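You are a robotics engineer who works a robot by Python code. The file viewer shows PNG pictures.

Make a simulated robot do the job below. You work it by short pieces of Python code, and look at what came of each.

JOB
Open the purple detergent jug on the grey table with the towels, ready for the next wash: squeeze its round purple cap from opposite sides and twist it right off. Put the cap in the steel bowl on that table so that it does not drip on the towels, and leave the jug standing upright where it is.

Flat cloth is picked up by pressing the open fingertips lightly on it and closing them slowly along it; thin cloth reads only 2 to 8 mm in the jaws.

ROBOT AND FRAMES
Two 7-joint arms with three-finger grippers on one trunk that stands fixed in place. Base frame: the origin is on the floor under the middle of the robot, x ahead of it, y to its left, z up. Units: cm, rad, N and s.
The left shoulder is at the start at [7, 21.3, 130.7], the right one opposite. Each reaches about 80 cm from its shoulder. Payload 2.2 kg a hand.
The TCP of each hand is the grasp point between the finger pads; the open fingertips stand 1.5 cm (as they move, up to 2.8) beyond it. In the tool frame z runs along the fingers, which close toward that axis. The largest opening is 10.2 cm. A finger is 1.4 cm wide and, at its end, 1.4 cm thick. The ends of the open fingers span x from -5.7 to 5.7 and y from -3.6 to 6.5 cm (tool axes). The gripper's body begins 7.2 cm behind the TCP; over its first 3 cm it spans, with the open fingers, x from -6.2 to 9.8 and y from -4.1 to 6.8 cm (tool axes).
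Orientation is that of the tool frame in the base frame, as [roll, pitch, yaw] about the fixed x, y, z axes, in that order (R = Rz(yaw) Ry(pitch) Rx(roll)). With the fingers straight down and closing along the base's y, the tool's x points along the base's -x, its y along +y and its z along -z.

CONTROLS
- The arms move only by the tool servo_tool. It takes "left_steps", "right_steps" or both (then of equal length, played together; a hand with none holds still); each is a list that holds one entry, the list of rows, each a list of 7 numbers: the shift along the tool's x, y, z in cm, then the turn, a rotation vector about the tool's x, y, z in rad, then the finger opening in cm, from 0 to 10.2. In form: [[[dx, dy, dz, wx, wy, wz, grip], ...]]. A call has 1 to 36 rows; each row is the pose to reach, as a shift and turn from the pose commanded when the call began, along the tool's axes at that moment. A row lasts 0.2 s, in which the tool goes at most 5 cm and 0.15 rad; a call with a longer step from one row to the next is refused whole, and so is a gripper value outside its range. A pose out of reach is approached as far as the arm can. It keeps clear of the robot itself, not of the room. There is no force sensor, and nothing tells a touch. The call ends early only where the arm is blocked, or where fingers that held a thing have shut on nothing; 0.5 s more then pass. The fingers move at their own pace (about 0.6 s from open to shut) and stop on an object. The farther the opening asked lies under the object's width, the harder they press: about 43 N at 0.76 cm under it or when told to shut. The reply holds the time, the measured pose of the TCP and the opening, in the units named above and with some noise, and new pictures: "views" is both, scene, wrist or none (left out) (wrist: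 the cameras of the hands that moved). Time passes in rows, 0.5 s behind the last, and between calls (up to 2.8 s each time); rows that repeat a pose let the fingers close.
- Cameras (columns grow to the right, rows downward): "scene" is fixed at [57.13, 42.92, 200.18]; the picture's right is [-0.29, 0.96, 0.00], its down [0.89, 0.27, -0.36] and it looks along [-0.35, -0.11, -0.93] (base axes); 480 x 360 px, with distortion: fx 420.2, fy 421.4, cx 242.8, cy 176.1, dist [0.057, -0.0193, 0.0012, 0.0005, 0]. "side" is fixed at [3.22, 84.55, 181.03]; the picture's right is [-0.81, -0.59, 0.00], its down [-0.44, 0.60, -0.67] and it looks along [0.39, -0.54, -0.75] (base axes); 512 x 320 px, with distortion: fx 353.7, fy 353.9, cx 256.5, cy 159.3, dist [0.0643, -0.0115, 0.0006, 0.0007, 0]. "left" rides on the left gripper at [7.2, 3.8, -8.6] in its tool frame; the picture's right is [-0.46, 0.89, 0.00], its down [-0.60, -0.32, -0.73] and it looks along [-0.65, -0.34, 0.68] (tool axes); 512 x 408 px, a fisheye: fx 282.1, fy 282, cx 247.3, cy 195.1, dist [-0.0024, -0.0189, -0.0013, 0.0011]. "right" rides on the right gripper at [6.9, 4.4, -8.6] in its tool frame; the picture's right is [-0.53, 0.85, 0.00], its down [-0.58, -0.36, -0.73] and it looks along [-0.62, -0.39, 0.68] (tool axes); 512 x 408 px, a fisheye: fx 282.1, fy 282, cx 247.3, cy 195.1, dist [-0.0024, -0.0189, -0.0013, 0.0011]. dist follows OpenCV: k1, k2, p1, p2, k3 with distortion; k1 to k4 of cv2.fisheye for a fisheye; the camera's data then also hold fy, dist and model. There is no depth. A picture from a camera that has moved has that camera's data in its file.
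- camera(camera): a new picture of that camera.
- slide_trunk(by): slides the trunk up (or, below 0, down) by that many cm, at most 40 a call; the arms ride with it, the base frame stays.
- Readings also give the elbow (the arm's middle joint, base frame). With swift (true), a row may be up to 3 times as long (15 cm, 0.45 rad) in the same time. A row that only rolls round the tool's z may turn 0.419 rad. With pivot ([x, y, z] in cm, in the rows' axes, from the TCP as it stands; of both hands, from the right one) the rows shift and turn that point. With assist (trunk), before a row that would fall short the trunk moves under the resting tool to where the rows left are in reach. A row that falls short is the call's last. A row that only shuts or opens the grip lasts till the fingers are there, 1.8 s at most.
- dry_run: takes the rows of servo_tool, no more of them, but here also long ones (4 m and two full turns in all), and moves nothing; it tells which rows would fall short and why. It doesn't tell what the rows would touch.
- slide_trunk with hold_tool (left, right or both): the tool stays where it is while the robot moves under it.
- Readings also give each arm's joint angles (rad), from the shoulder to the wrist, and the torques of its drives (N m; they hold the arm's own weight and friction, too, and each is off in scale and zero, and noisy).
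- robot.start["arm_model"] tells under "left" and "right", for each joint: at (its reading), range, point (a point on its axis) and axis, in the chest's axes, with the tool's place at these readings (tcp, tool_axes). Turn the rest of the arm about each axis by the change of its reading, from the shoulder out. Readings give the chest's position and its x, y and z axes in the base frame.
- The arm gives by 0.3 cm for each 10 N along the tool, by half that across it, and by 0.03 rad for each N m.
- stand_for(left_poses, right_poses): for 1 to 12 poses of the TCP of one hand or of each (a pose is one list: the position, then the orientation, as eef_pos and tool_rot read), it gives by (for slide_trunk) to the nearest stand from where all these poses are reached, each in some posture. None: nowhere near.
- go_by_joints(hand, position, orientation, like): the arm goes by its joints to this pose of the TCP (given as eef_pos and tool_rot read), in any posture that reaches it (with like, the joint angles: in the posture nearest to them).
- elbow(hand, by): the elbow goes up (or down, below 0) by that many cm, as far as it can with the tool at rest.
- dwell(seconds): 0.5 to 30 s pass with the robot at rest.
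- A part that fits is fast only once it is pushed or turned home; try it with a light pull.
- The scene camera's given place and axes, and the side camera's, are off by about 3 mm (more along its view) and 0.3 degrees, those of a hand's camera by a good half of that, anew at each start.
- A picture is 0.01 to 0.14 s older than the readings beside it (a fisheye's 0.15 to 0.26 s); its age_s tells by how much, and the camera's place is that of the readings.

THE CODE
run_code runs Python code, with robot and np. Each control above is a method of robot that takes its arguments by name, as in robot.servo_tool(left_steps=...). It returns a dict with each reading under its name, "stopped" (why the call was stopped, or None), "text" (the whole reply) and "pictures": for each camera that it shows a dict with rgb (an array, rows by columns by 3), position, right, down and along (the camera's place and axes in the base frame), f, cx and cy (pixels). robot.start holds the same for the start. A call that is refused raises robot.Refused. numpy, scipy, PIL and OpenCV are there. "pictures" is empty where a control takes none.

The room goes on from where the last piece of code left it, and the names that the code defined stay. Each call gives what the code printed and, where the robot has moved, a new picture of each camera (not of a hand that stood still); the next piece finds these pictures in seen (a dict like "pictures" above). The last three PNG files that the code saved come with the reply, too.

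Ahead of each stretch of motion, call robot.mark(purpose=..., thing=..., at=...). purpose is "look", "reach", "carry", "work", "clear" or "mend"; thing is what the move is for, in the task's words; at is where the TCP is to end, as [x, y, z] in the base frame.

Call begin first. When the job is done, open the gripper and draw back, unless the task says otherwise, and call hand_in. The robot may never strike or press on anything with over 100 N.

Request:
begin()

```text
The code runs in /workdir/runs/start0.
time: 0.0
left_eef_pos: [7.55, 47.59, 132.7]
left_tool_rot: [-3.142, 0.001, 3.141]
left_gripper_width: 10.01
left_joint angles: [2.328, 0.138, 0.962, 2.049, 0.707, 1.557, 0.717]
left_joint torques: [5.01, -4.59, -5.46, -4.74, 0.02, -0.11, 0.01]
left_elbow: [27.31, 27.76, 152.05]
right_eef_pos: [41.19, 3.92, 132.4]
right_tool_rot: [3.141, 0.001, 3.141]
right_gripper_width: 9.95
right_joint angles: [1.984, 0.094, -1.323, 1.389, -1.196, 1.906, -1.728]
right_joint torques: [14.04, 2.36, 4.26, -3.0, -0.04, -0.03, 0.02]
right_elbow: [34.34, -21.39, 143.48]
trunk travel left (down, up): [-84.5, 9.5]
chest position: [0.02, 0.02, 130.73]
chest axes: [[1.0, 0.0004, 0.0], [-0.0004, 1.0, 0.0], [0.0, 0.0, 1.0]]
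at 0 s; pictures: scene, right, left, side
```

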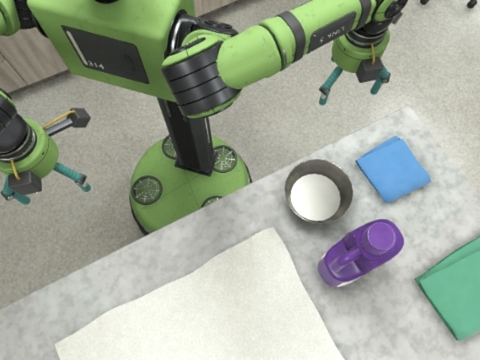

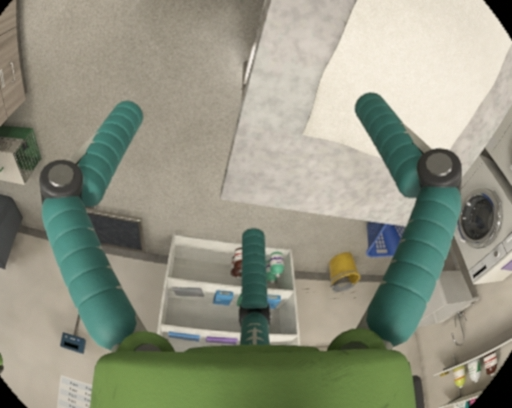

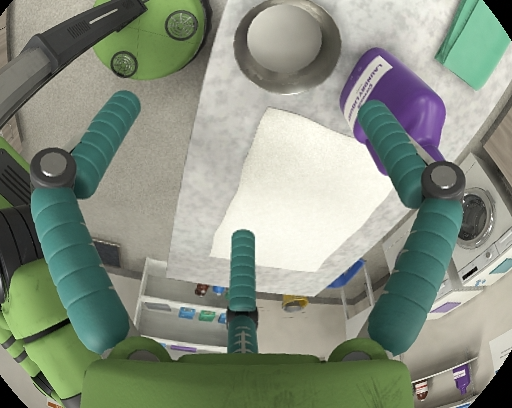

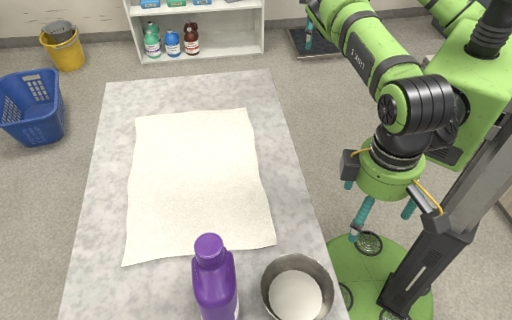

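```python
from PIL import Image
import cv2, json
S=robot.start
print(S.keys())
for k,v in S.items():
    if k not in ('pictures','text'): print(k, v)
for k,p in S['pictures'].items():
    print(k,{a:(b if a!='rgb' else b.shape) for a,b in p.items()})
def up(p,name,box=None,s=3):
    im=Image.fromarray(np.asarray(p['rgb']).astype(np.uint8))
    if box: im=im.crop(box)
    im=im.resize((int(im.width*s),int(im.height*s)),Image.LANCZOS); im.save(name)
up(S['pictures']['scene'],'a.png',(260,130,440,310),6)
up(S['pictures']['side'],'b.png',(160,210,360,320),6)
up(S['pictures']['left'],'c.png',(220,0,480,220),4)
```

```text
dict_keys(['stopped', 'text', 'time', 'left_eef_pos', 'left_tool_rot', 'left_gripper_width', 'left_joint angles', 'left_joint torques', 'left_elbow', 'right_eef_pos', 'right_tool_rot', 'right_gripper_width', 'right_joint angles', 'right_joint torques', 'right_elbow', 'trunk travel left (down, up)', 'chest position', 'chest axes', 'pictures', 'arm_model'])
stopped None
time 0.0
left_eef_pos [7.55, 47.59, 132.7]
left_tool_rot [-3.142, 0.001, 3.141]
left_gripper_width 10.01
left_joint angles [2.328, 0.138, 0.962, 2.049, 0.707, 1.557, 0.717]
left_joint torques [5.01, -4.59, -5.46, -4.74, 0.02, -0.11, 0.01]
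left_elbow [27.31, 27.76, 152.05]
right_eef_pos [41.19, 3.92, 132.4]
right_tool_rot [3.141, 0.001, 3.141]
right_gripper_width 9.95
right_joint angles [1.984, 0.094, -1.323, 1.389, -1.196, 1.906, -1.728]
right_joint torques [14.04, 2.36, 4.26, -3.0, -0.04, -0.03, 0.02]
right_elbow [34.34, -21.39, 143.48]
trunk travel left (down, up) [-84.5, 9.5]
chest position [0.02, 0.02, 130.73]
chest axes [[1.0, 0.0004, 0.0], [-0.0004, 1.0, 0.0], [0.0, 0.0, 1.0]]
arm_model {'left': {'at': [2.32897, 0.13875, 0.96133, 2.04937, 0.70773, 1.55683, 0.71698], 'range': [[-1.15192, 2.96706], [-0.40143, 2.56563], [-2.56563, 2.56563], [0.03491, 2.51327], [-2.86234, 2.86234], [-2.00713, 2.00713], [-3.00197, 3.00197]], 'point': [[7.0, 14.62, 0.0], [7.0, 21.33, 0.0], [13.51, 22.58, 6.16], [27.32, 27.83, 21.51], [21.81, 35.11, 23.57], [7.55, 47.56, 23.31], [7.55, 47.56, 17.81]], 'axis': [[0.0, -1.0, 0.0], [-0.6876, 0.0, 0.7261], [-0.7192, -0.1382, -0.6809], [-0.5063, -0.567, 0.6498], [0.7536, -0.6572, 0.0137], [-0.6573, -0.7537, -0.0002], [0.0, -0.0003, 1.0]], 'slides': [False, False, False, False, False, False, False], 'tcp': [7.55, 47.56, 1.96], 'tool_axes': [[-1.0, 0.0002, 0.0], [0.0002, 1.0, 0.0003], [0.0, 0.0003, -1.0]]}, 'right': {'at': [1.98444, 0.09372, -1.32244, 1.38998, -1.19485, 1.90607, -1.72875], 'range': [[-1.15192, 2.96706], [-0.40143, 2.56563], [-2.56563, 2.56563], [0.03491, 2.51327], [-2.86234, 2.86234], [-2.00713, 2.00713], [-3.00197, 3.00197]], 'point': [[7.0, -14.62, 0.0], [7.0, -21.33, 0.0], [15.25, -22.17, 3.62], [34.45, -21.37, 12.82], [38.36, -13.83, 16.75], [41.17, 3.82, 22.98], [41.17, 3.83, 17.48]], 'axis': [[0.0, -1.0, 0.0], [0.4019, 0.0, -0.9157], [0.9117, -0.0935, 0.4001], [-0.4106, -0.2448, 0.8783], [0.1483, 0.9325, 0.3292], [-0.9876, 0.1571, 0.0001], [-0.0001, 0.0002,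 -1.0]], 'slides': [False, False, False, False, False, False, False], 'tcp': [41.16, 3.83, 1.63], 'tool_axes': [[-1.0, -0.0002, 0.0001], [-0.0002, 1.0, 0.0002], [-0.0001, 0.0002, -1.0]]}}
scene {'position': array([ 57.13,  42.92, 200.18]), 'right': array([-0.2922,  0.9564,  0.    ]), 'down': array([ 0.8911,  0.2723, -0.3631]), 'along': array([-0.3472, -0.1061, -0.9318]), 'f': 420.2, 'cx': 242.8, 'cy': 176.1, 'fy': 421.4, 'dist': array([ 0.057 , -0.0193,  0.0012,  0.0005,  0.    ]), 'model': 'radial', 'age_s': 0.068, 'rgb': (360, 480, 3)}
right {'position': array([ 34.14,   8.04, 140.93]), 'right': array([5.338e-01, 8.456e-01, 2.000e-04]), 'down': array([ 0.5768, -0.3643,  0.7311]), 'along': array([ 0.6182, -0.3901, -0.6823]), 'f': 282.1, 'cx': 247.3, 'cy': 195.1, 'fy': 282.0, 'dist': array([-0.0024, -0.0189, -0.0013,  0.0011]), 'model': 'fisheye', 'age_s': 0.234, 'rgb': (408, 512, 3)}
left {'position': array([  0.35,  51.32, 141.22]), 'right': array([4.641e-01, 8.857e-01, 8.000e-04]), 'down': array([ 0.6033, -0.3169,  0.7319]), 'along': array([ 0.6485, -0.3392, -0.6815]), 'f': 282.1, 'cx': 247.3, 'cy': 195.1, 'fy': 282.0, 'dist': array([-0.0024, -0.0189, -0.0013,  0.0011]), 'model': 'fisheye', 'age_s': 0.194, 'rgb': (408, 512, 3)}
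side {'position': array([  3.22,  84.55, 181.03]), 'right': array([-0.8094, -0.5872,  0.    ]), 'down': array([-0.4383,  0.6041, -0.6655]), 'along': array([ 0.3908, -0.5387, -0.7464]), 'f': 353.7, 'cx': 256.5, 'cy': 159.3, 'fy': 353.9, 'dist': array([ 0.0643, -0.0115,  0.0006,  0.0007,  0.    ]), 'model': 'radial', 'age_s': 0.072, 'rgb': (320, 512, 3)}
at 0 s; pictures: a.png, b.png, c.png
```

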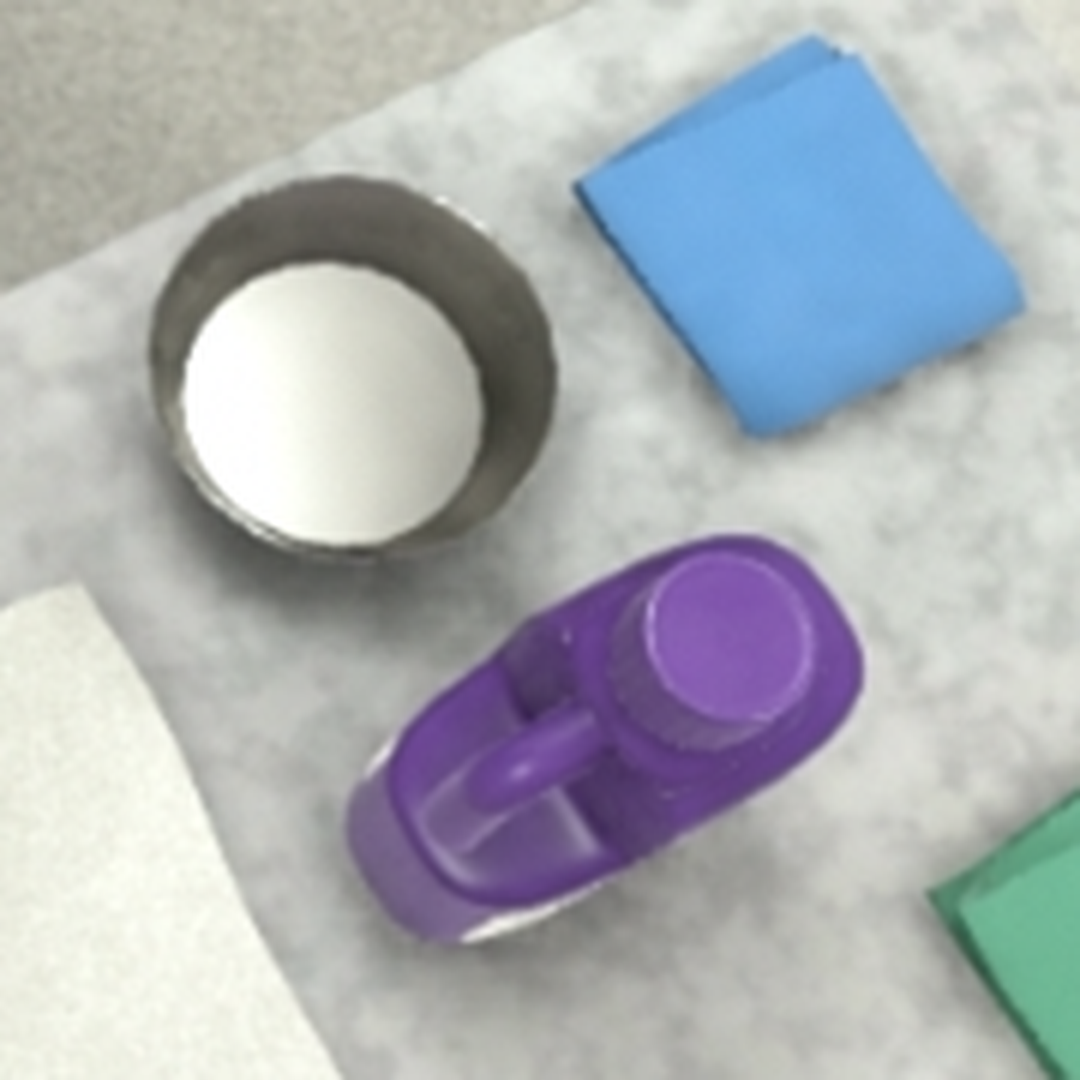

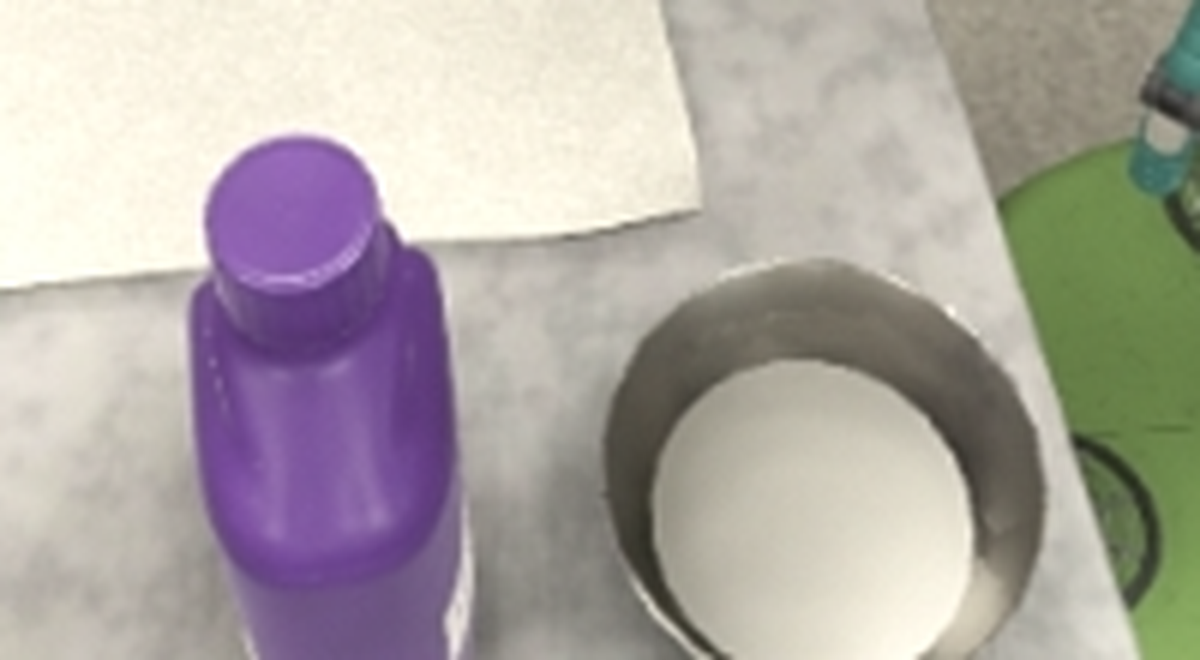

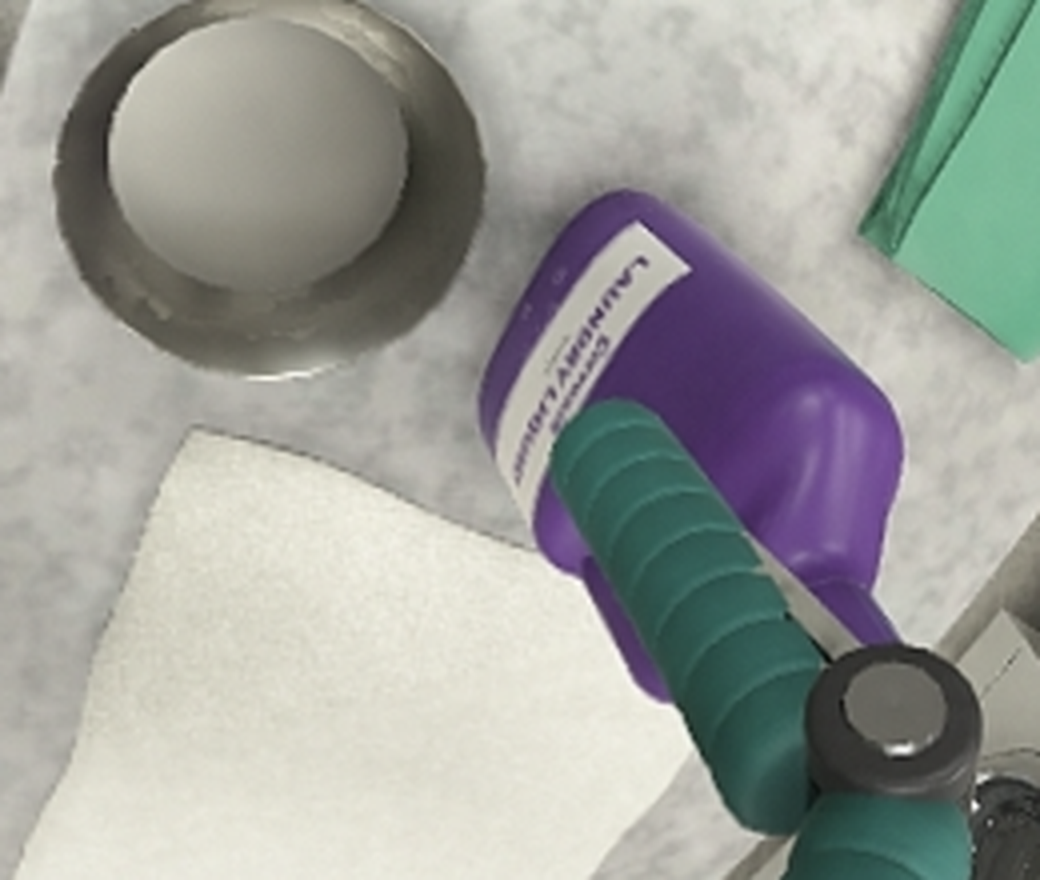

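```python
from scipy.spatial.transform import Rotation as Rot
from scipy.optimize import least_squares
def KD(p): return np.array([[p['f'],0,p['cx']],[0,p['fy'],p['cy']],[0,0,1.]]), np.array(p['dist'],float)
def RC(p): return np.array([p['right'],p['down'],p['along']])
def ray(p,uv):
    K,D=KD(p); uv=np.array(uv,float).reshape(-1,1,2)
    n=(cv2.fisheye.undistortPoints(uv,K,D) if p['model']=='fisheye' else cv2.undistortPoints(uv,K,D)).reshape(-1,2)
    d=np.c_[n,np.ones(len(n))]@RC(p); d/=np.linalg.norm(d,axis=1)[:,None]
    return d if len(d)>1 else d[0]
def proj(p,X):
    K,D=KD(p); X=np.array(X,float).reshape(-1,3); c=(X-p['position'])@RC(p).T
    if p['model']=='fisheye':
        r=np.hypot(c[:,0],c[:,1]); th=np.arctan2(r,c[:,2]); td=th*(1+D[0]*th**2+D[1]*th**4+D[2]*th**6+D[3]*th**8)
        uv=np.c_[K[0,0]*td*c[:,0]/r+K[0,2],K[1,1]*td*c[:,1]/r+K[1,2]]
    else: uv=cv2.projectPoints(c,np.zeros(3),np.zeros(3),K,D)[0].reshape(-1,2)
    return uv if len(uv)>1 else uv[0]
def tri(obs):
    A=np.zeros((3,3));b=np.zeros(3)
    for p,uv in obs:
        d=ray(p,uv);M=np.eye(3)-np.outer(d,d);A+=M;b+=M@p['position']
    X=np.linalg.solve(A,b)
    return X,[np.round(proj(p,X)-uv,1) for p,uv in obs]
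def onz(p,uv,z):
    d=ray(p,uv); d=d.reshape(-1,3); X=p['position']+d*((z-p['position'][2])/d[:,2])[:,None]
    return X if len(X)>1 else X[0]
def avg(cam,n=6):
    ps=[robot.camera(camera=cam)['pictures'][cam] for _ in range(n)]
    p=dict(ps[-1]); p['rgb']=np.mean([q['rgb'] for q in ps],0)
    for k in ('position','right','down','along'): p[k]=np.mean([q[k] for q in ps],0)
    return p
P0={c:avg(c) for c in ('scene','side','left')}
sc,sd,lf=P0['scene'],P0['side'],P0['left']
def px(x,y,x0,y0,s): return (x0+x/s-.5,y0+y/s-.5)
a=lambda x,y:px(x,y,260,130,6); b=lambda x,y:px(x,y,160,210,6); c=lambda x,y:px(x,y,220,0,4)
print('cap',tri([(sc,a(729,636)),(sd,b(293,210))]))
print('bowl floor',tri([(sc,a(333,404)),(sd,b(812,520)),(lf,c(258,153))]))
print('towel corner',tri([(sc,a(80,583)),(sd,b(700,210)),(lf,c(193,428))]))
up(sc,'a.png',(305,205,415,300),10)
up(sd,'b.png',(175,225,255,320),10)
up(lf,'c.png',(320,35,470,205),6)
```

```text
cap (array([ 30.60282191,  63.03407693, 118.59744936]), [array([-0.7, -0.8]), array([-1. ,  0.3])])
bowl floor (array([15.72055621, 50.94481999, 89.48515181]), [array([-0.8, -0.9]), array([-0.7,  0.8]), array([0.5, 0.6])])
towel corner (array([27.46649551, 42.01861196, 90.16181576]), [array([-0.9, -1. ]), array([-0.7,  0.5]), array([0.6, 0.1])])
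at 0 s; pictures: a.png, b.png, c.png
```

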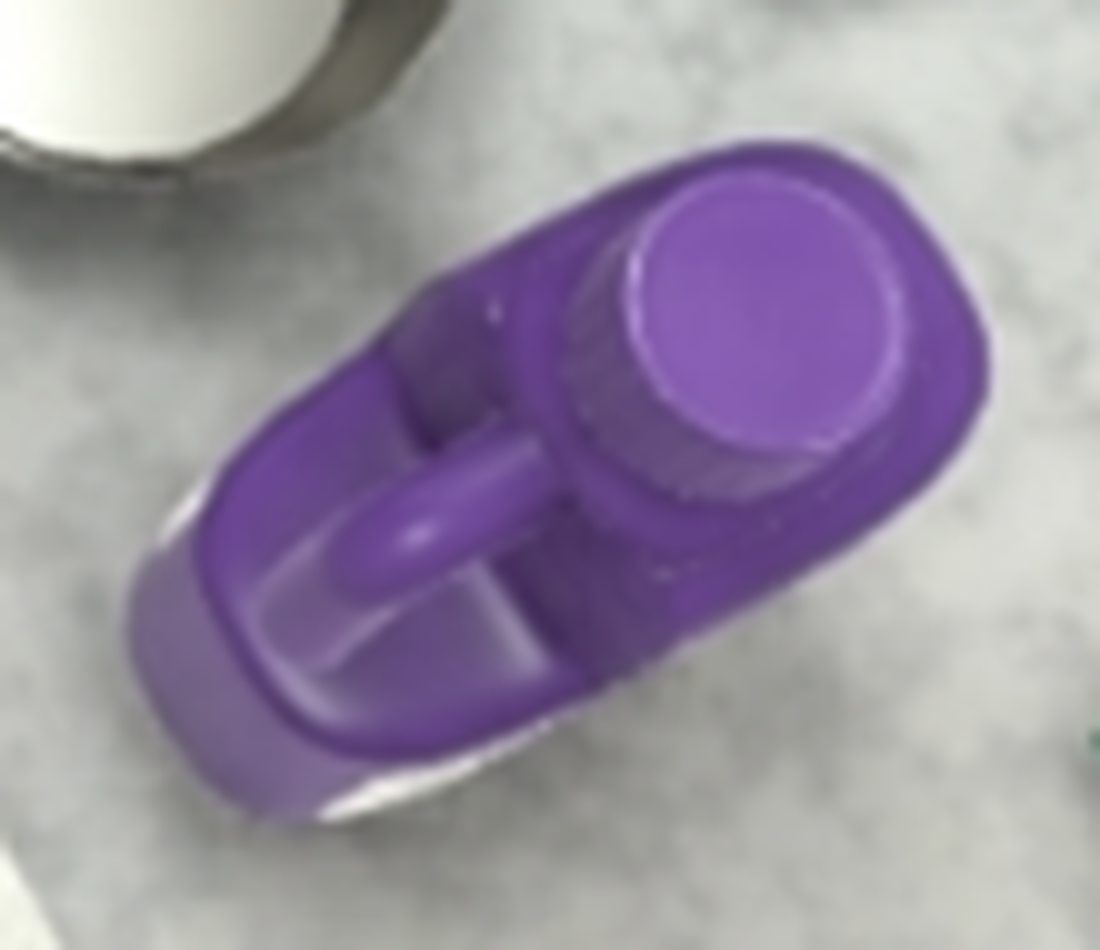

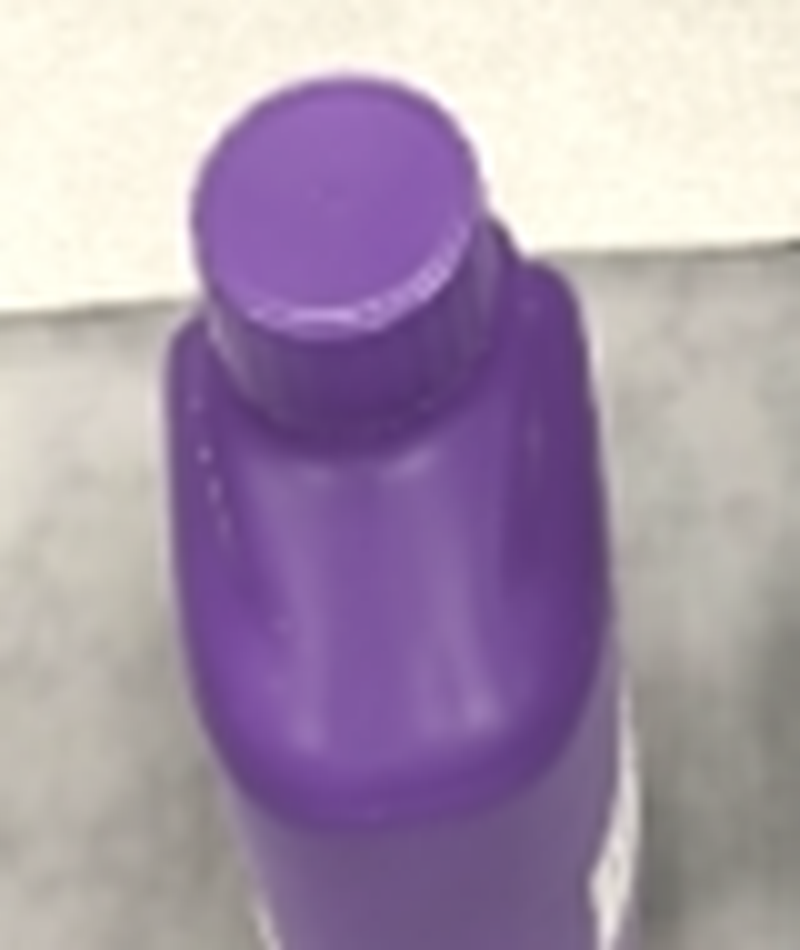

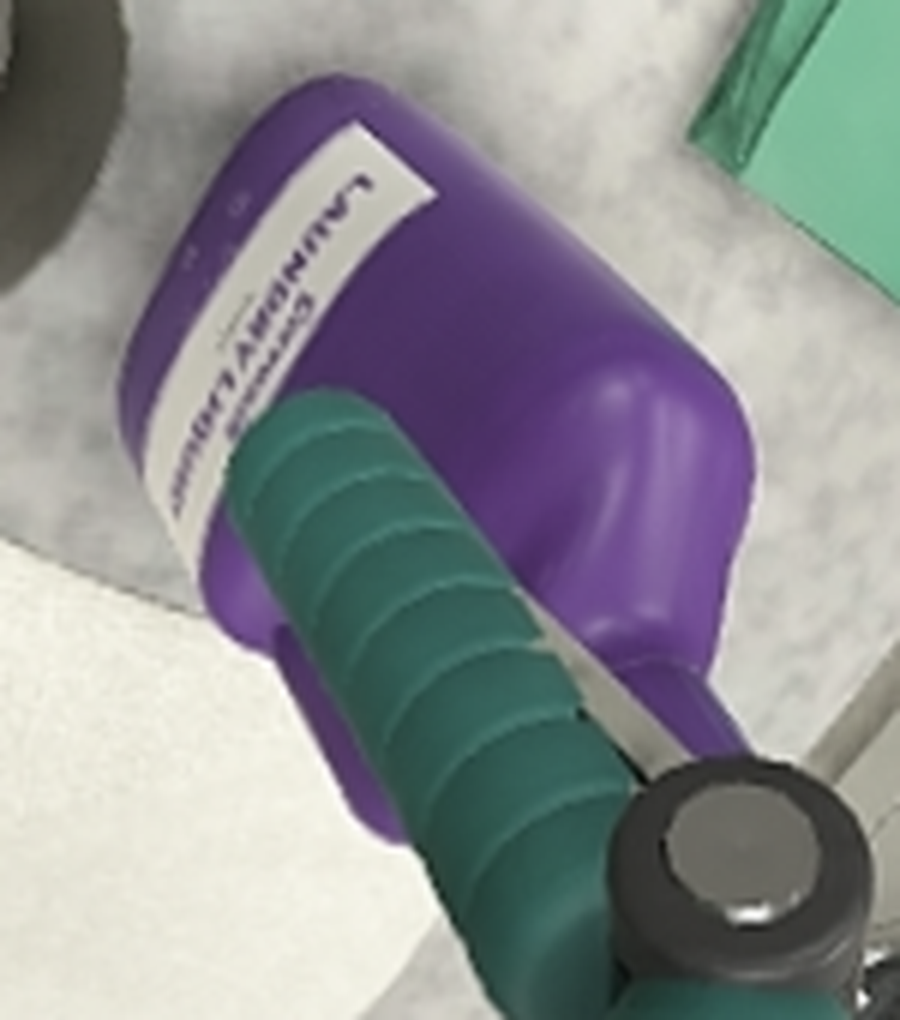

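```python
a2=lambda x,y:px(x,y,305,205,10); b2=lambda x,y:px(x,y,175,225,10); c2=lambda x,y:px(x,y,320,35,6)
def ortho(p,z,x0=15,x1=50,y0=45,y1=80,s=18):
    xs=np.arange(x1,x0,-1/s); ys=np.arange(y1,y0,-1/s)
    X,Y=np.meshgrid(xs,ys,indexing='ij')
    uv=proj(p,np.c_[X.ravel(),Y.ravel(),np.full(X.size,z)]).reshape(X.shape+(2,)).astype(np.float32)
    im=cv2.remap(np.asarray(p['rgb'],np.float32),uv[...,0],uv[...,1],cv2.INTER_CUBIC).clip(0,255).astype(np.uint8)
    for x in range(int(np.ceil(x0/5)*5),int(x1)+1,5):
        r=int((x1-x)*s); cv2.line(im,(0,r),(im.shape[1],r),(255,255,0),1); cv2.putText(im,f'x{x}',(2,r-2),0,.4,(255,0,0),1)
    for y in range(int(np.ceil(y0/5)*5),int(y1)+1,5):
        r=int((y1-y)*s); cv2.line(im,(r,0),(r,im.shape[0]),(255,255,0),1); cv2.putText(im,f'y{y}',(r+2,12),0,.4,(255,0,0),1)
    cv2.putText(im,f'z={z}',(40,40),0,.7,(0,0,0),2)
    return im
Image.fromarray(np.vstack([np.hstack([ortho(sc,90),ortho(sc,102)]),np.hstack([ortho(sc,108),ortho(sc,113)])])).save('a.png')
Image.fromarray(np.vstack([np.hstack([ortho(lf,90),ortho(lf,102)]),np.hstack([ortho(sd,108),ortho(sd,102)])])).save('b.png')
print('handle corner',tri([(sc,a2(385,548)),(lf,c2(400,810))]))
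```

```text
handle corner (array([ 35.35608197,  58.50374226, 109.77116518]), [array([-0.5, -0.1]), array([ 0.5, -0.2])])
at 0 s; pictures: a.png, b.png
```

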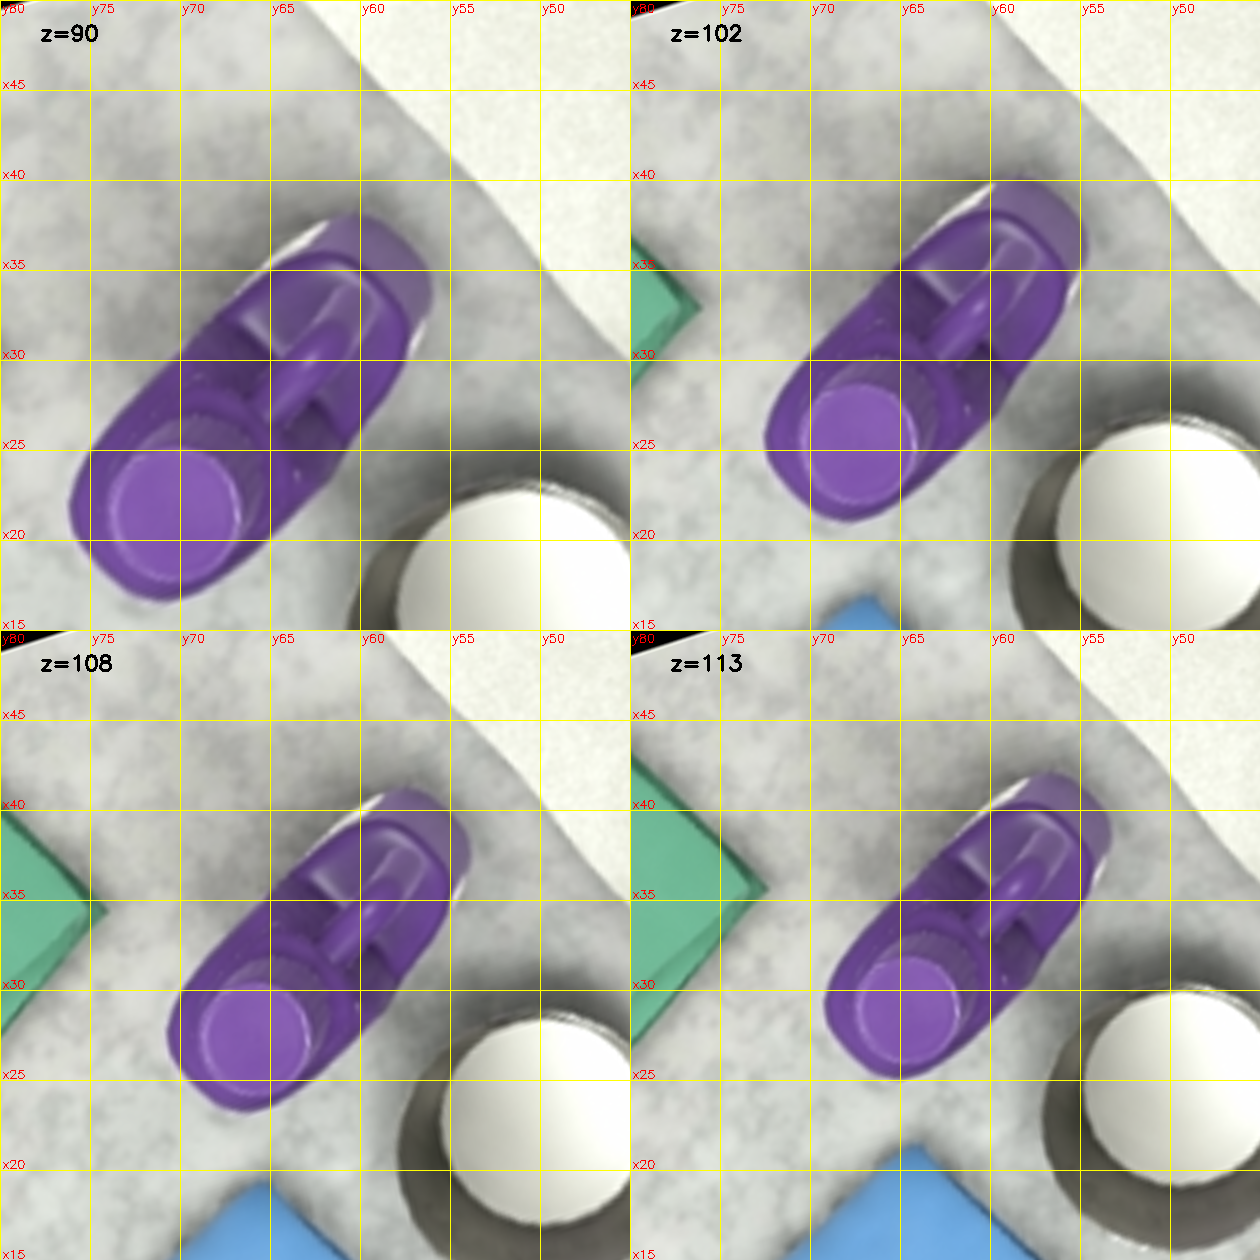

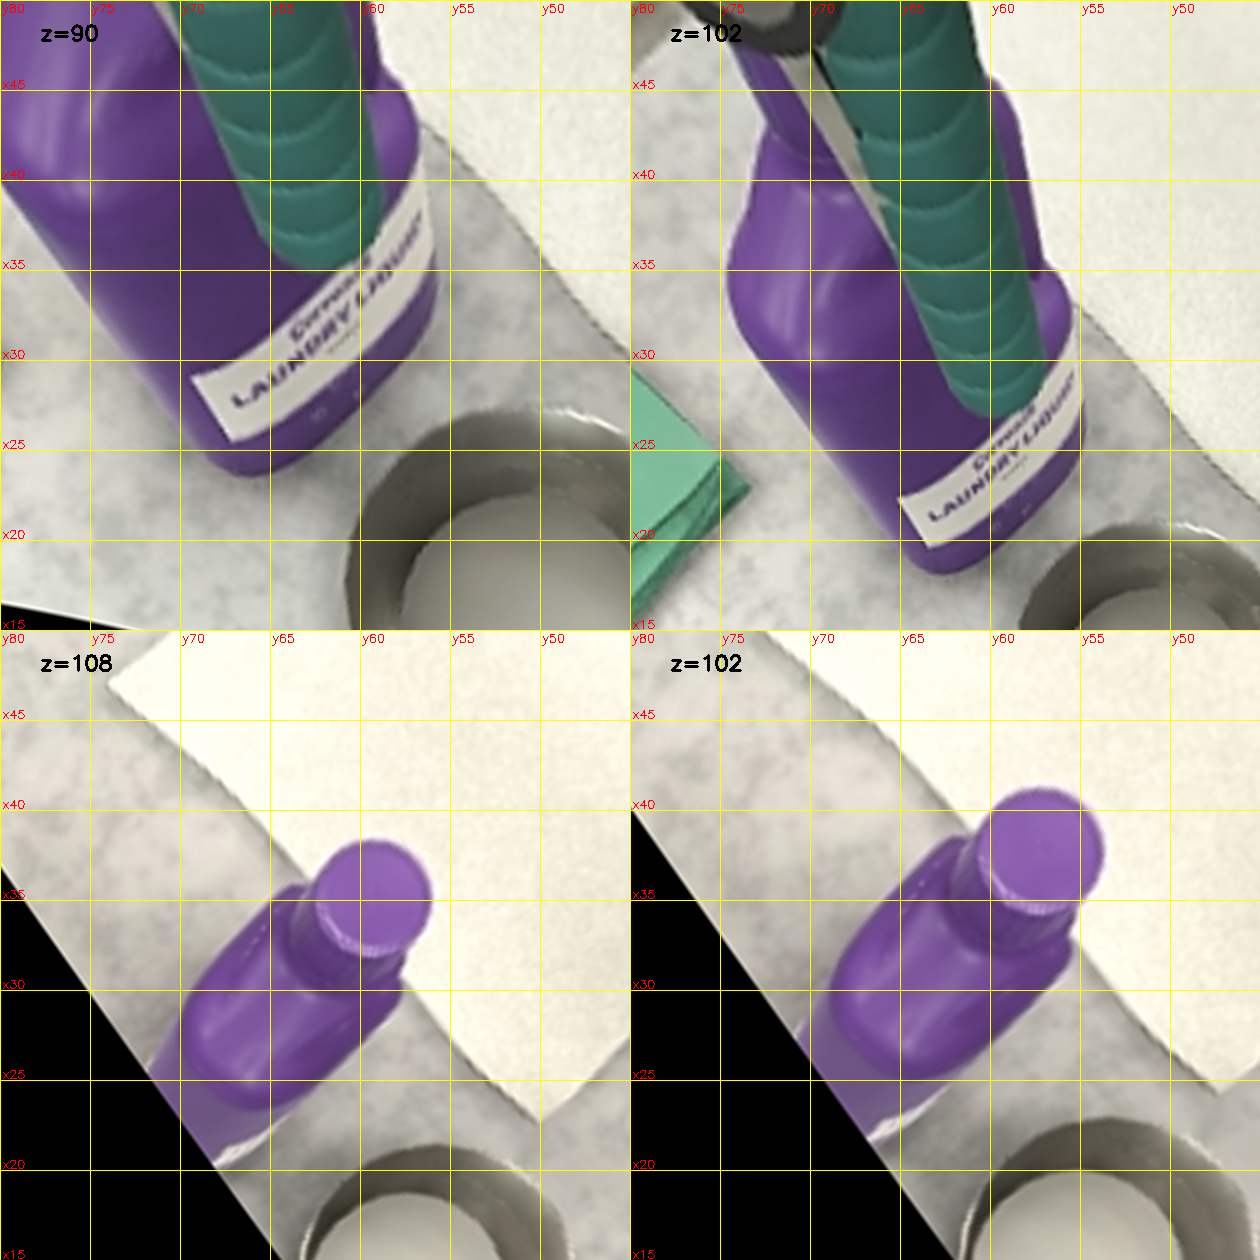

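```python
def circ(P):
    P=np.array(P)[:,:2]; A=np.c_[2*P,np.ones(len(P))]; s=np.linalg.lstsq(A,(P**2).sum(1),rcond=None)[0]
    return np.round(s[:2],2),round(float(np.sqrt(s[2]+s[0]**2+s[1]**2)),2)
top_sc=[a2(*q) for q in [(625,300),(660,205),(760,168),(865,212),(908,320),(870,420),(780,457),(670,412)]]
top_sd=[b2(*q) for q in [(192,220),(240,115),(345,72),(445,110),(483,200),(435,298),(325,340),(225,305)]]
for z in (118,118.6,119.2): print(z,circ(onz(sc,top_sc,z)),circ(onz(sd,top_sd,z)))
bot_sc=[a2(*q) for q in [(570,300),(563,370),(590,440),(650,490),(720,505),(780,490)]]
bot_sd=[b2(*q) for q in [(225,375),(270,425),(350,445),(430,420),(485,365)]]
for z in (113,113.5,114,114.5,115): print(z,circ(onz(sc,bot_sc,z)),circ(onz(sd,bot_sd,z)))
rim_sc=[a(*q) for q in [(150,360),(200,240),(340,174),(490,232),(557,375),(500,508),(360,562),(210,500)]]
rim_sd=[b(*q) for q in [(603,460),(660,325),(810,257),(960,315),(1045,490),(1020,605),(640,595)]]
rim_lf=[c(*q) for q in [(54,185),(100,50),(430,50),(487,180),(425,315),(270,381),(115,315)]]
for z in (95,96,97,98): print(z,circ(onz(sc,rim_sc,z)),circ(onz(sd,rim_sd,z)),circ(onz(lf,rim_lf,z)))
fl_sc=[a(*q) for q in [(184,404),(333,263),(483,404),(333,546)]]
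print(circ(onz(sc,fl_sc,89.6)))
def frame(z,xhint):
    z=np.array(z,float);z/=np.linalg.norm(z);x=np.array(xhint,float);x-=z*(x@z);x/=np.linalg.norm(x)
    return Rot.from_matrix(np.c_[x,np.cross(z,x),z])
H=np.array([35.6,58.2,106.]); d=H-np.array([7,-21.3,106]); d/=np.linalg.norm(d)
for back in (0,2,4,5,6,8):
    p=H-back*d
    r=robot.stand_for(right_poses=[list(p)+list(frame(d,[0,0,1]).as_euler('xyz'))])
    print(back,r['text'])
```

```text
118 (array([30.52, 63.36]), 2.84) (array([30.72, 62.74]), 2.85)
118.6 (array([30.71, 63.21]), 2.82) (array([30.46, 62.94]), 2.83)
119.2 (array([30.91, 63.06]), 2.8) (array([30.2 , 63.15]), 2.8)
113 (array([30.5, 63.5]), 2.88) (array([31. , 62.5]), 2.99)
113.5 (array([30.65, 63.39]), 2.86) (array([30.8 , 62.66]), 2.96)
114 (array([30.8 , 63.27]), 2.84) (array([30.59, 62.82]), 2.94)
114.5 (array([30.95, 63.15]), 2.83) (array([30.39, 62.98]), 2.92)
115 (array([31.11, 63.03]), 2.81) (array([30.18, 63.15]), 2.9)
95 (array([15.86, 51.21]), 8.95) (array([15.72, 50.56]), 9.01) (array([15.69, 50.89]), 9.1)
96 (array([16.25, 51.13]), 8.86) (array([15.58, 50.96]), 8.9) (array([15.36, 50.89]), 8.9)
97 (array([16.64, 51.06]), 8.78) (array([15.43, 51.35]), 8.8) (array([15.03, 50.9 ]), 8.71)
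98 (array([17.04, 50.98]), 8.69) (array([15.29, 51.75]), 8.69) (array([14.7 , 50.91]), 8.51)
(array([15.83, 51.19]), 6.86)
0 by: None
2 by: None
4 by: None
5 by: None
6 by: None
8 by: None
at 0 s; pictures: scene, side
```

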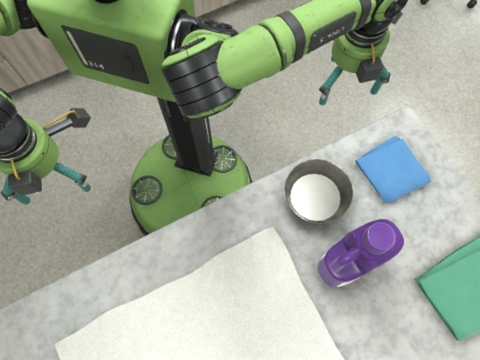

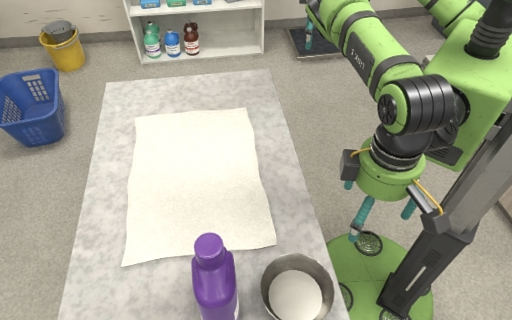

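```python
pL=np.array(S['left_eef_pos']); RL=Rot.from_euler('xyz',S['left_tool_rot'])
def down(yaw): return Rot.from_euler('z',yaw)*Rot.from_matrix(np.diag([-1.,1,-1]))
def rows_from(p0,R0,way):
    return [[*map(float,R0.inv().apply(np.array(p)-p0)),*map(float,(R0.inv()*R).as_rotvec()),float(g)] for p,R,g in way]
def rows_yaw(p0,y0,way):
    # tool stays pointing down; yaw is counter-clockwise from above
    R0=down(y0)
    return [[*map(float,R0.inv().apply(np.array(p)-p0)),0.,0.,float(-(y-y0)),float(g)] for p,y,g in way]
C=np.array([30.6,63.0,118.6])
for Y in (-2.6,-3.0,-3.4,-3.8,-4.2):
    n=28
    way=[(pL+(C+[0,0,6]-pL)*t,Y*t,10) for t in np.arange(1,n+1)/n]+[(C+[0,0,2],Y,10),(C+[0,0,-1.5],Y,10)]
    r=robot.dry_run(left_steps=[rows_yaw(pL,0,way)])
    print(Y,r['text'])
print(r.keys())
```

```text
-2.6 every row is in reach
-3.0 every row is in reach
-3.4 every row is in reach
-3.8 every row is in reach
-4.2 every row is in reach
dict_keys(['stopped', 'text', 'every row is in reach', 'pictures'])
at 0 s; pictures: scene, side
```

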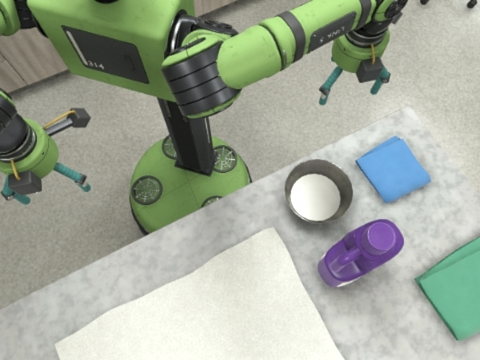

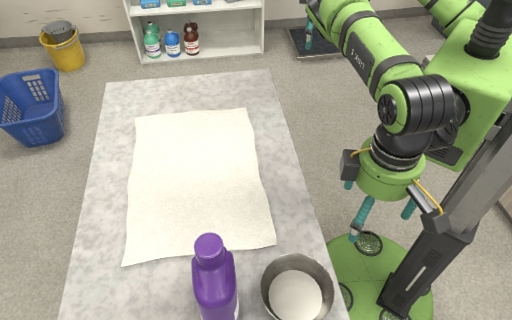

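```python
AM=S['arm_model']
def fk(hand,q,chest=np.array(S['chest position'])):
    m=AM[hand]; R=Rot.identity(); t=np.zeros(3); pts=[];axs=[]
    for i in range(7):
        p=R.apply(m['point'][i])+t; ax=R.apply(m['axis'][i]); ax/=np.linalg.norm(ax)
        pts.append(p+chest);axs.append(ax)
        Q=Rot.from_rotvec(ax*(q[i]-m['at'][i])); t=Q.apply(t-p)+p; R=Q*R
    return R.apply(m['tcp'])+t+chest, R*Rot.from_matrix(np.array(m['tool_axes']).T), np.array(pts), np.array(axs)
def jac(hand,q):
    p,R,pts,axs=fk(hand,q); return np.vstack([np.cross(axs,(p-pts)/100).T,axs.T])
def track(hand,q,way):
    q=np.array(q,float)
    for p,R in way:
        for _ in range(5):
            p1,R1,_,_=fk(hand,q); q+=np.linalg.pinv(jac(hand,q))@np.r_[(p-p1)/100,(R*R1.inv()).as_rotvec()]
    return q
q=track('left',S['left_joint angles'],[(pL+(C+[0,0,-1.5]-pL)*t,down(0)) for t in np.linspace(0,1,20)])
print(q.round(2),fk('left',q)[2][3])
for Y in (-4.6,-5.0,-5.4):
    n=28
    way=[(pL+(C+[0,0,6]-pL)*t,Y*t,10) for t in np.arange(1,n+1)/n]+[(C+[0,0,2],Y,10),(C+[0,0,-1.5],Y,10)]
    print(Y,robot.dry_run(left_steps=[rows_yaw(pL,0,way)])['text'])
Y=-3.6;n=8
way=[(pL+(C+[0,0,6]-pL)*t,Y*t,10) for t in np.arange(1,n+1)/n]+[(C+[0,0,2],Y,10),(C+[0,0,-1.5],Y,10)]+[(C+[0,0,-1.5],Y+.3*k,10) for k in range(1,27)]
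print(robot.dry_run(left_steps=[rows_yaw(pL,0,way)])['text'])
up(lf,'a.png',(0,60,512,408),2.5)
up(sd,'b.png',(320,130,460,260),7)
up(sc,'c.png',(0,90,110,220),8)
```

```text
[1.91 0.38 1.59 1.38 1.23 1.49 1.41] [ 32.49390119  35.10711338 139.65537021]
-4.6 every row is in reach
-5.0 every row is in reach
-5.4 left hand would fall short: row 28, 29 (row 28: joint 1, 7 at its end (1 is at the shoulder); short by 0.4 cm and 0.087 rad; another posture of the arm reaches the last pose; with assist the robot looks for a place from which the rows are in reach)
left hand would fall short: row 28, 29, 30, 31, 32, 33, 34, 35, 36 (row 28: joint 7 at its end (1 is at the shoulder); short by 0.0 cm and 0.14 rad; another posture of the arm reaches the last pose; with assist the robot looks for a place from which the rows are in reach)
at 0 s; pictures: scene, side, a.png, b.png, c.png
```

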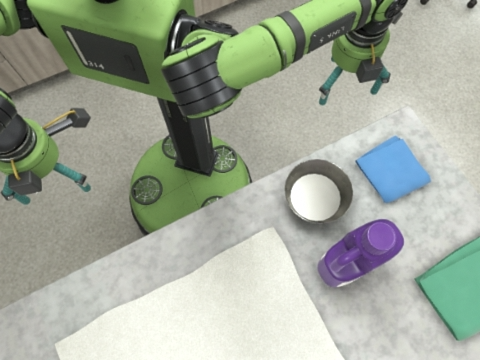

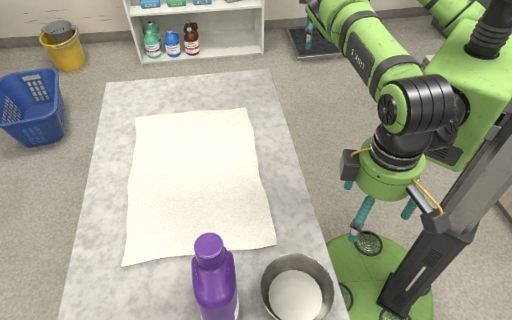

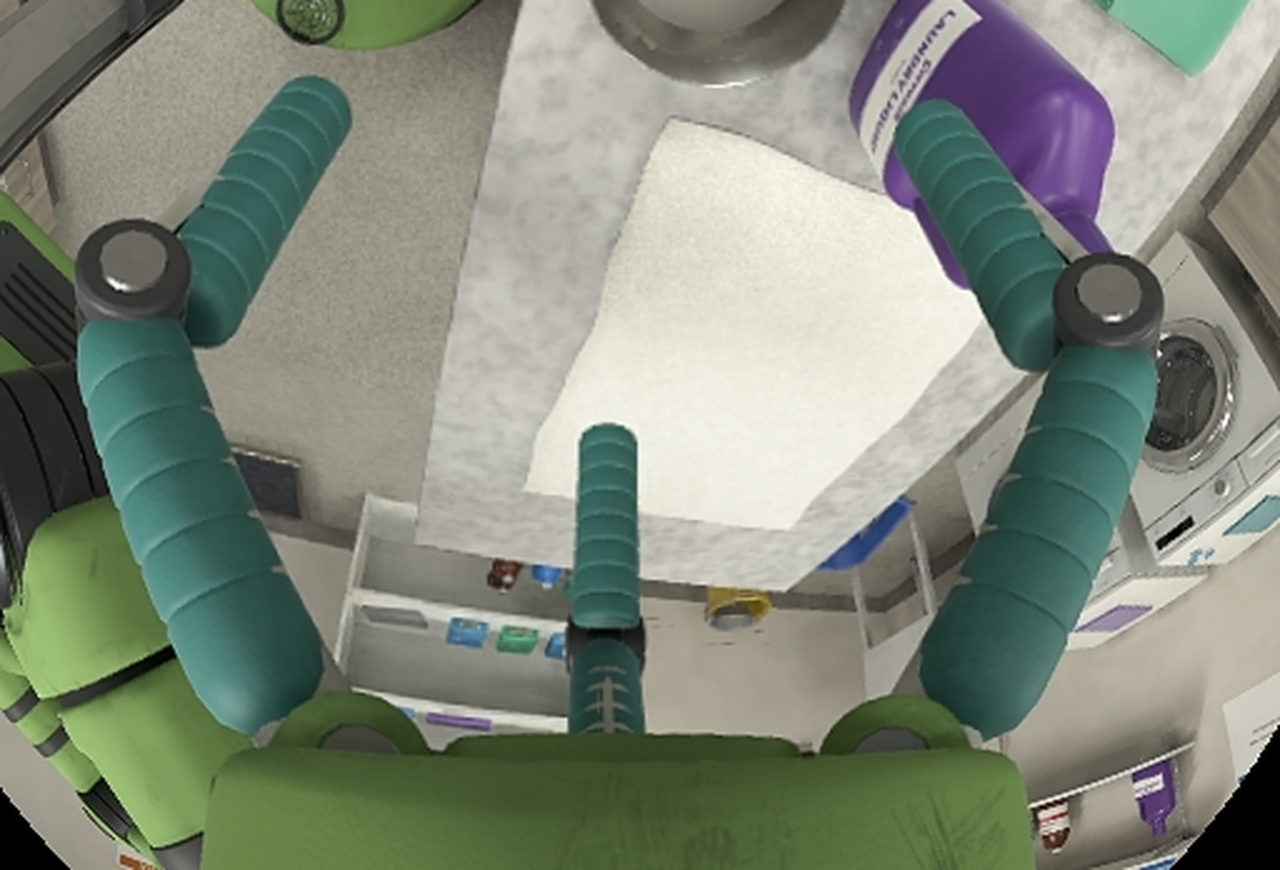

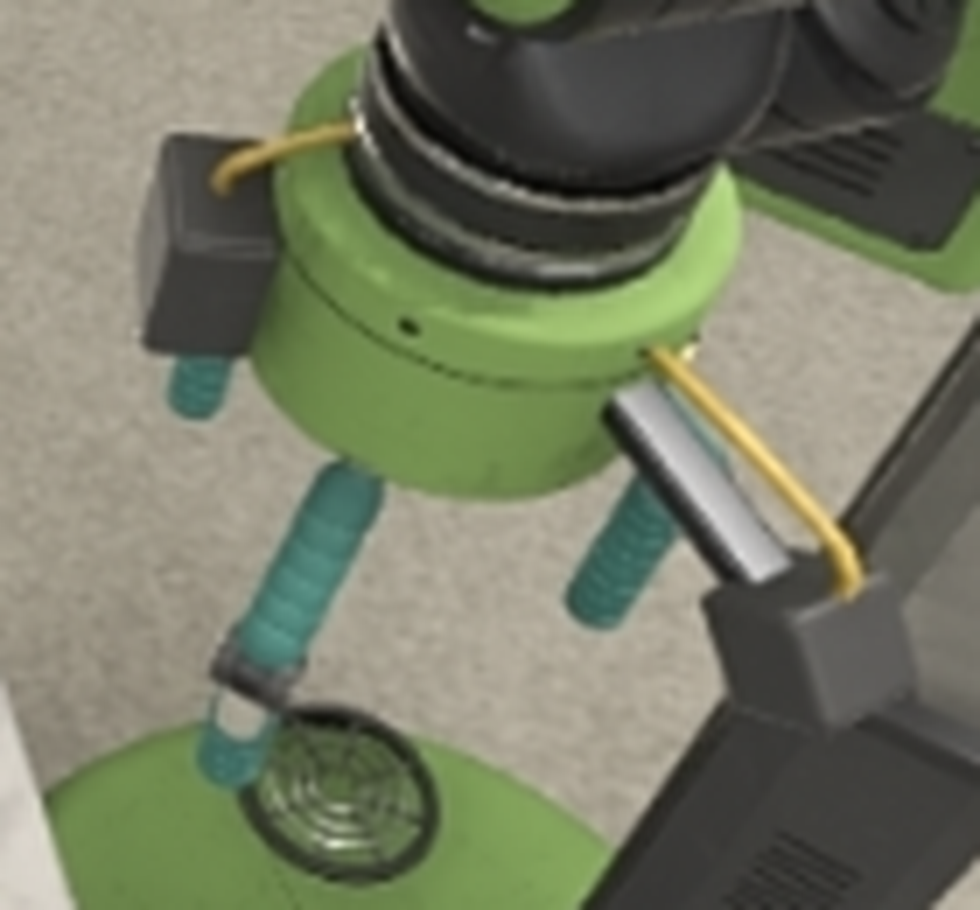

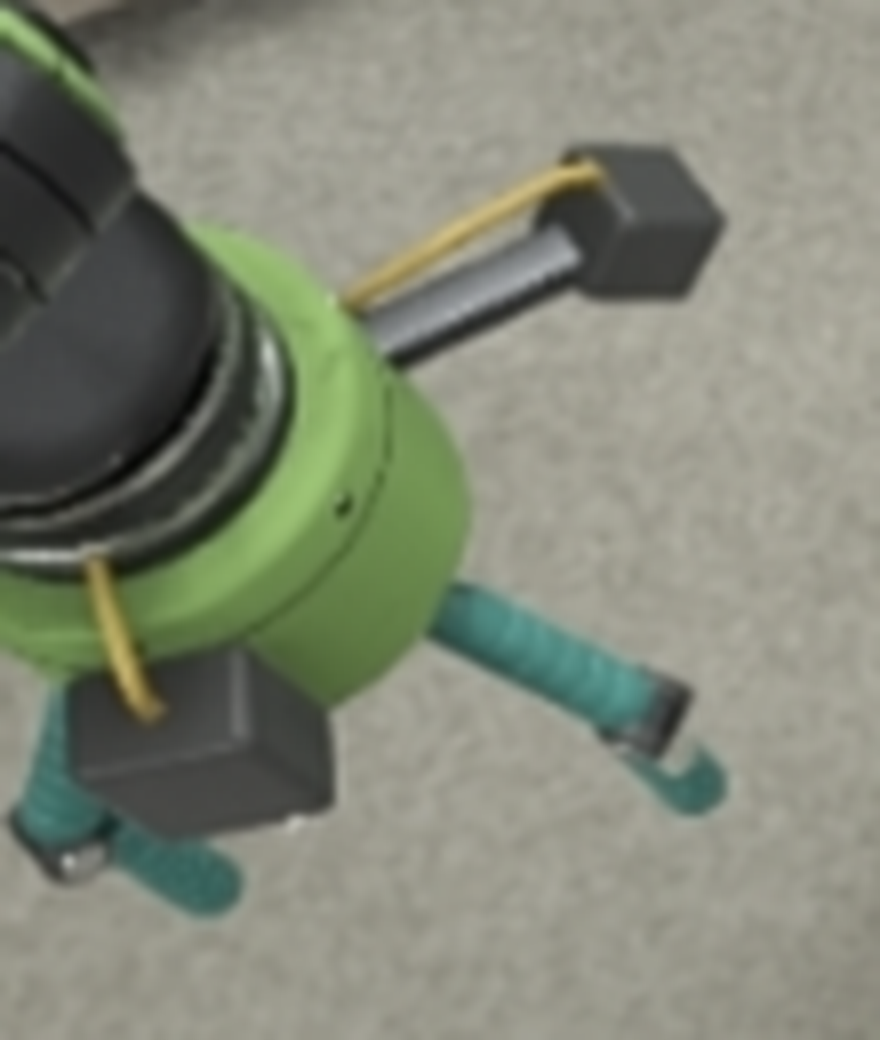

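```python
class St: pass
st=St(); st.p=pL.copy(); st.y=0.; log=[]
def show(r):
    print('stopped',r['stopped'],'t',r['time'],'pos',r['left_eef_pos'],'rot',r['left_tool_rot'],'w',r['left_gripper_width'])
    print(' q',r['left_joint angles'],'tau',r['left_joint torques'],'elbow',r['left_elbow'],'chest',r['chest position'])
    e=(Rot.from_euler('xyz',r['left_tool_rot'])*down(st.y).inv()).as_rotvec()
    print(' err pos',(np.array(r['left_eef_pos'])-st.p).round(2),'rot',e.round(3))
def go(way,**k):
    r=robot.servo_tool(left_steps=[rows_yaw(st.p,st.y,way)],**k)
    st.p=np.array(way[-1][0],float); st.y=way[-1][1]; log.append(r); show(r)
    if r['stopped']: print(r['text'])
    return r
def trap(n,r=3):
    v=np.minimum(np.minimum(np.arange(1,n+1),np.arange(n,0,-1)),r).astype(float); return np.cumsum(v)/v.sum()
T=np.array([30.6,63.05,123.0]); Y=-4.1
robot.mark(purpose='reach',thing='purple cap of the detergent jug',at=[30.6,63.05,117.3])
mk=lambda n:[(pL+(T-pL)*np.array([t,t,t**1.6]),Y*t,10-1.4*t) for t in trap(n)]
try: r=go(mk(16))
except robot.Refused as e:
    print(e); r=go(mk(30))
```

```text
row 2 steps farther than a row can; nothing moved
stopped None t 6.5 pos [30.58, 62.96, 122.97] rot [3.138, -0.002, -0.954] w 8.45
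 q [2.653, 0.517, 2.098, 1.285, 0.201, 1.196, -2.14] tau [8.06, -10.61, -1.56, -6.33, -0.09, -0.04, -0.03] elbow [19.97, 38.43, 152.23] chest [0.0, 0.04, 130.73]
 err pos [-0.02 -0.09 -0.03] rot [-0.004  0.002  0.004]
at 6 s; pictures: scene, left, side
```

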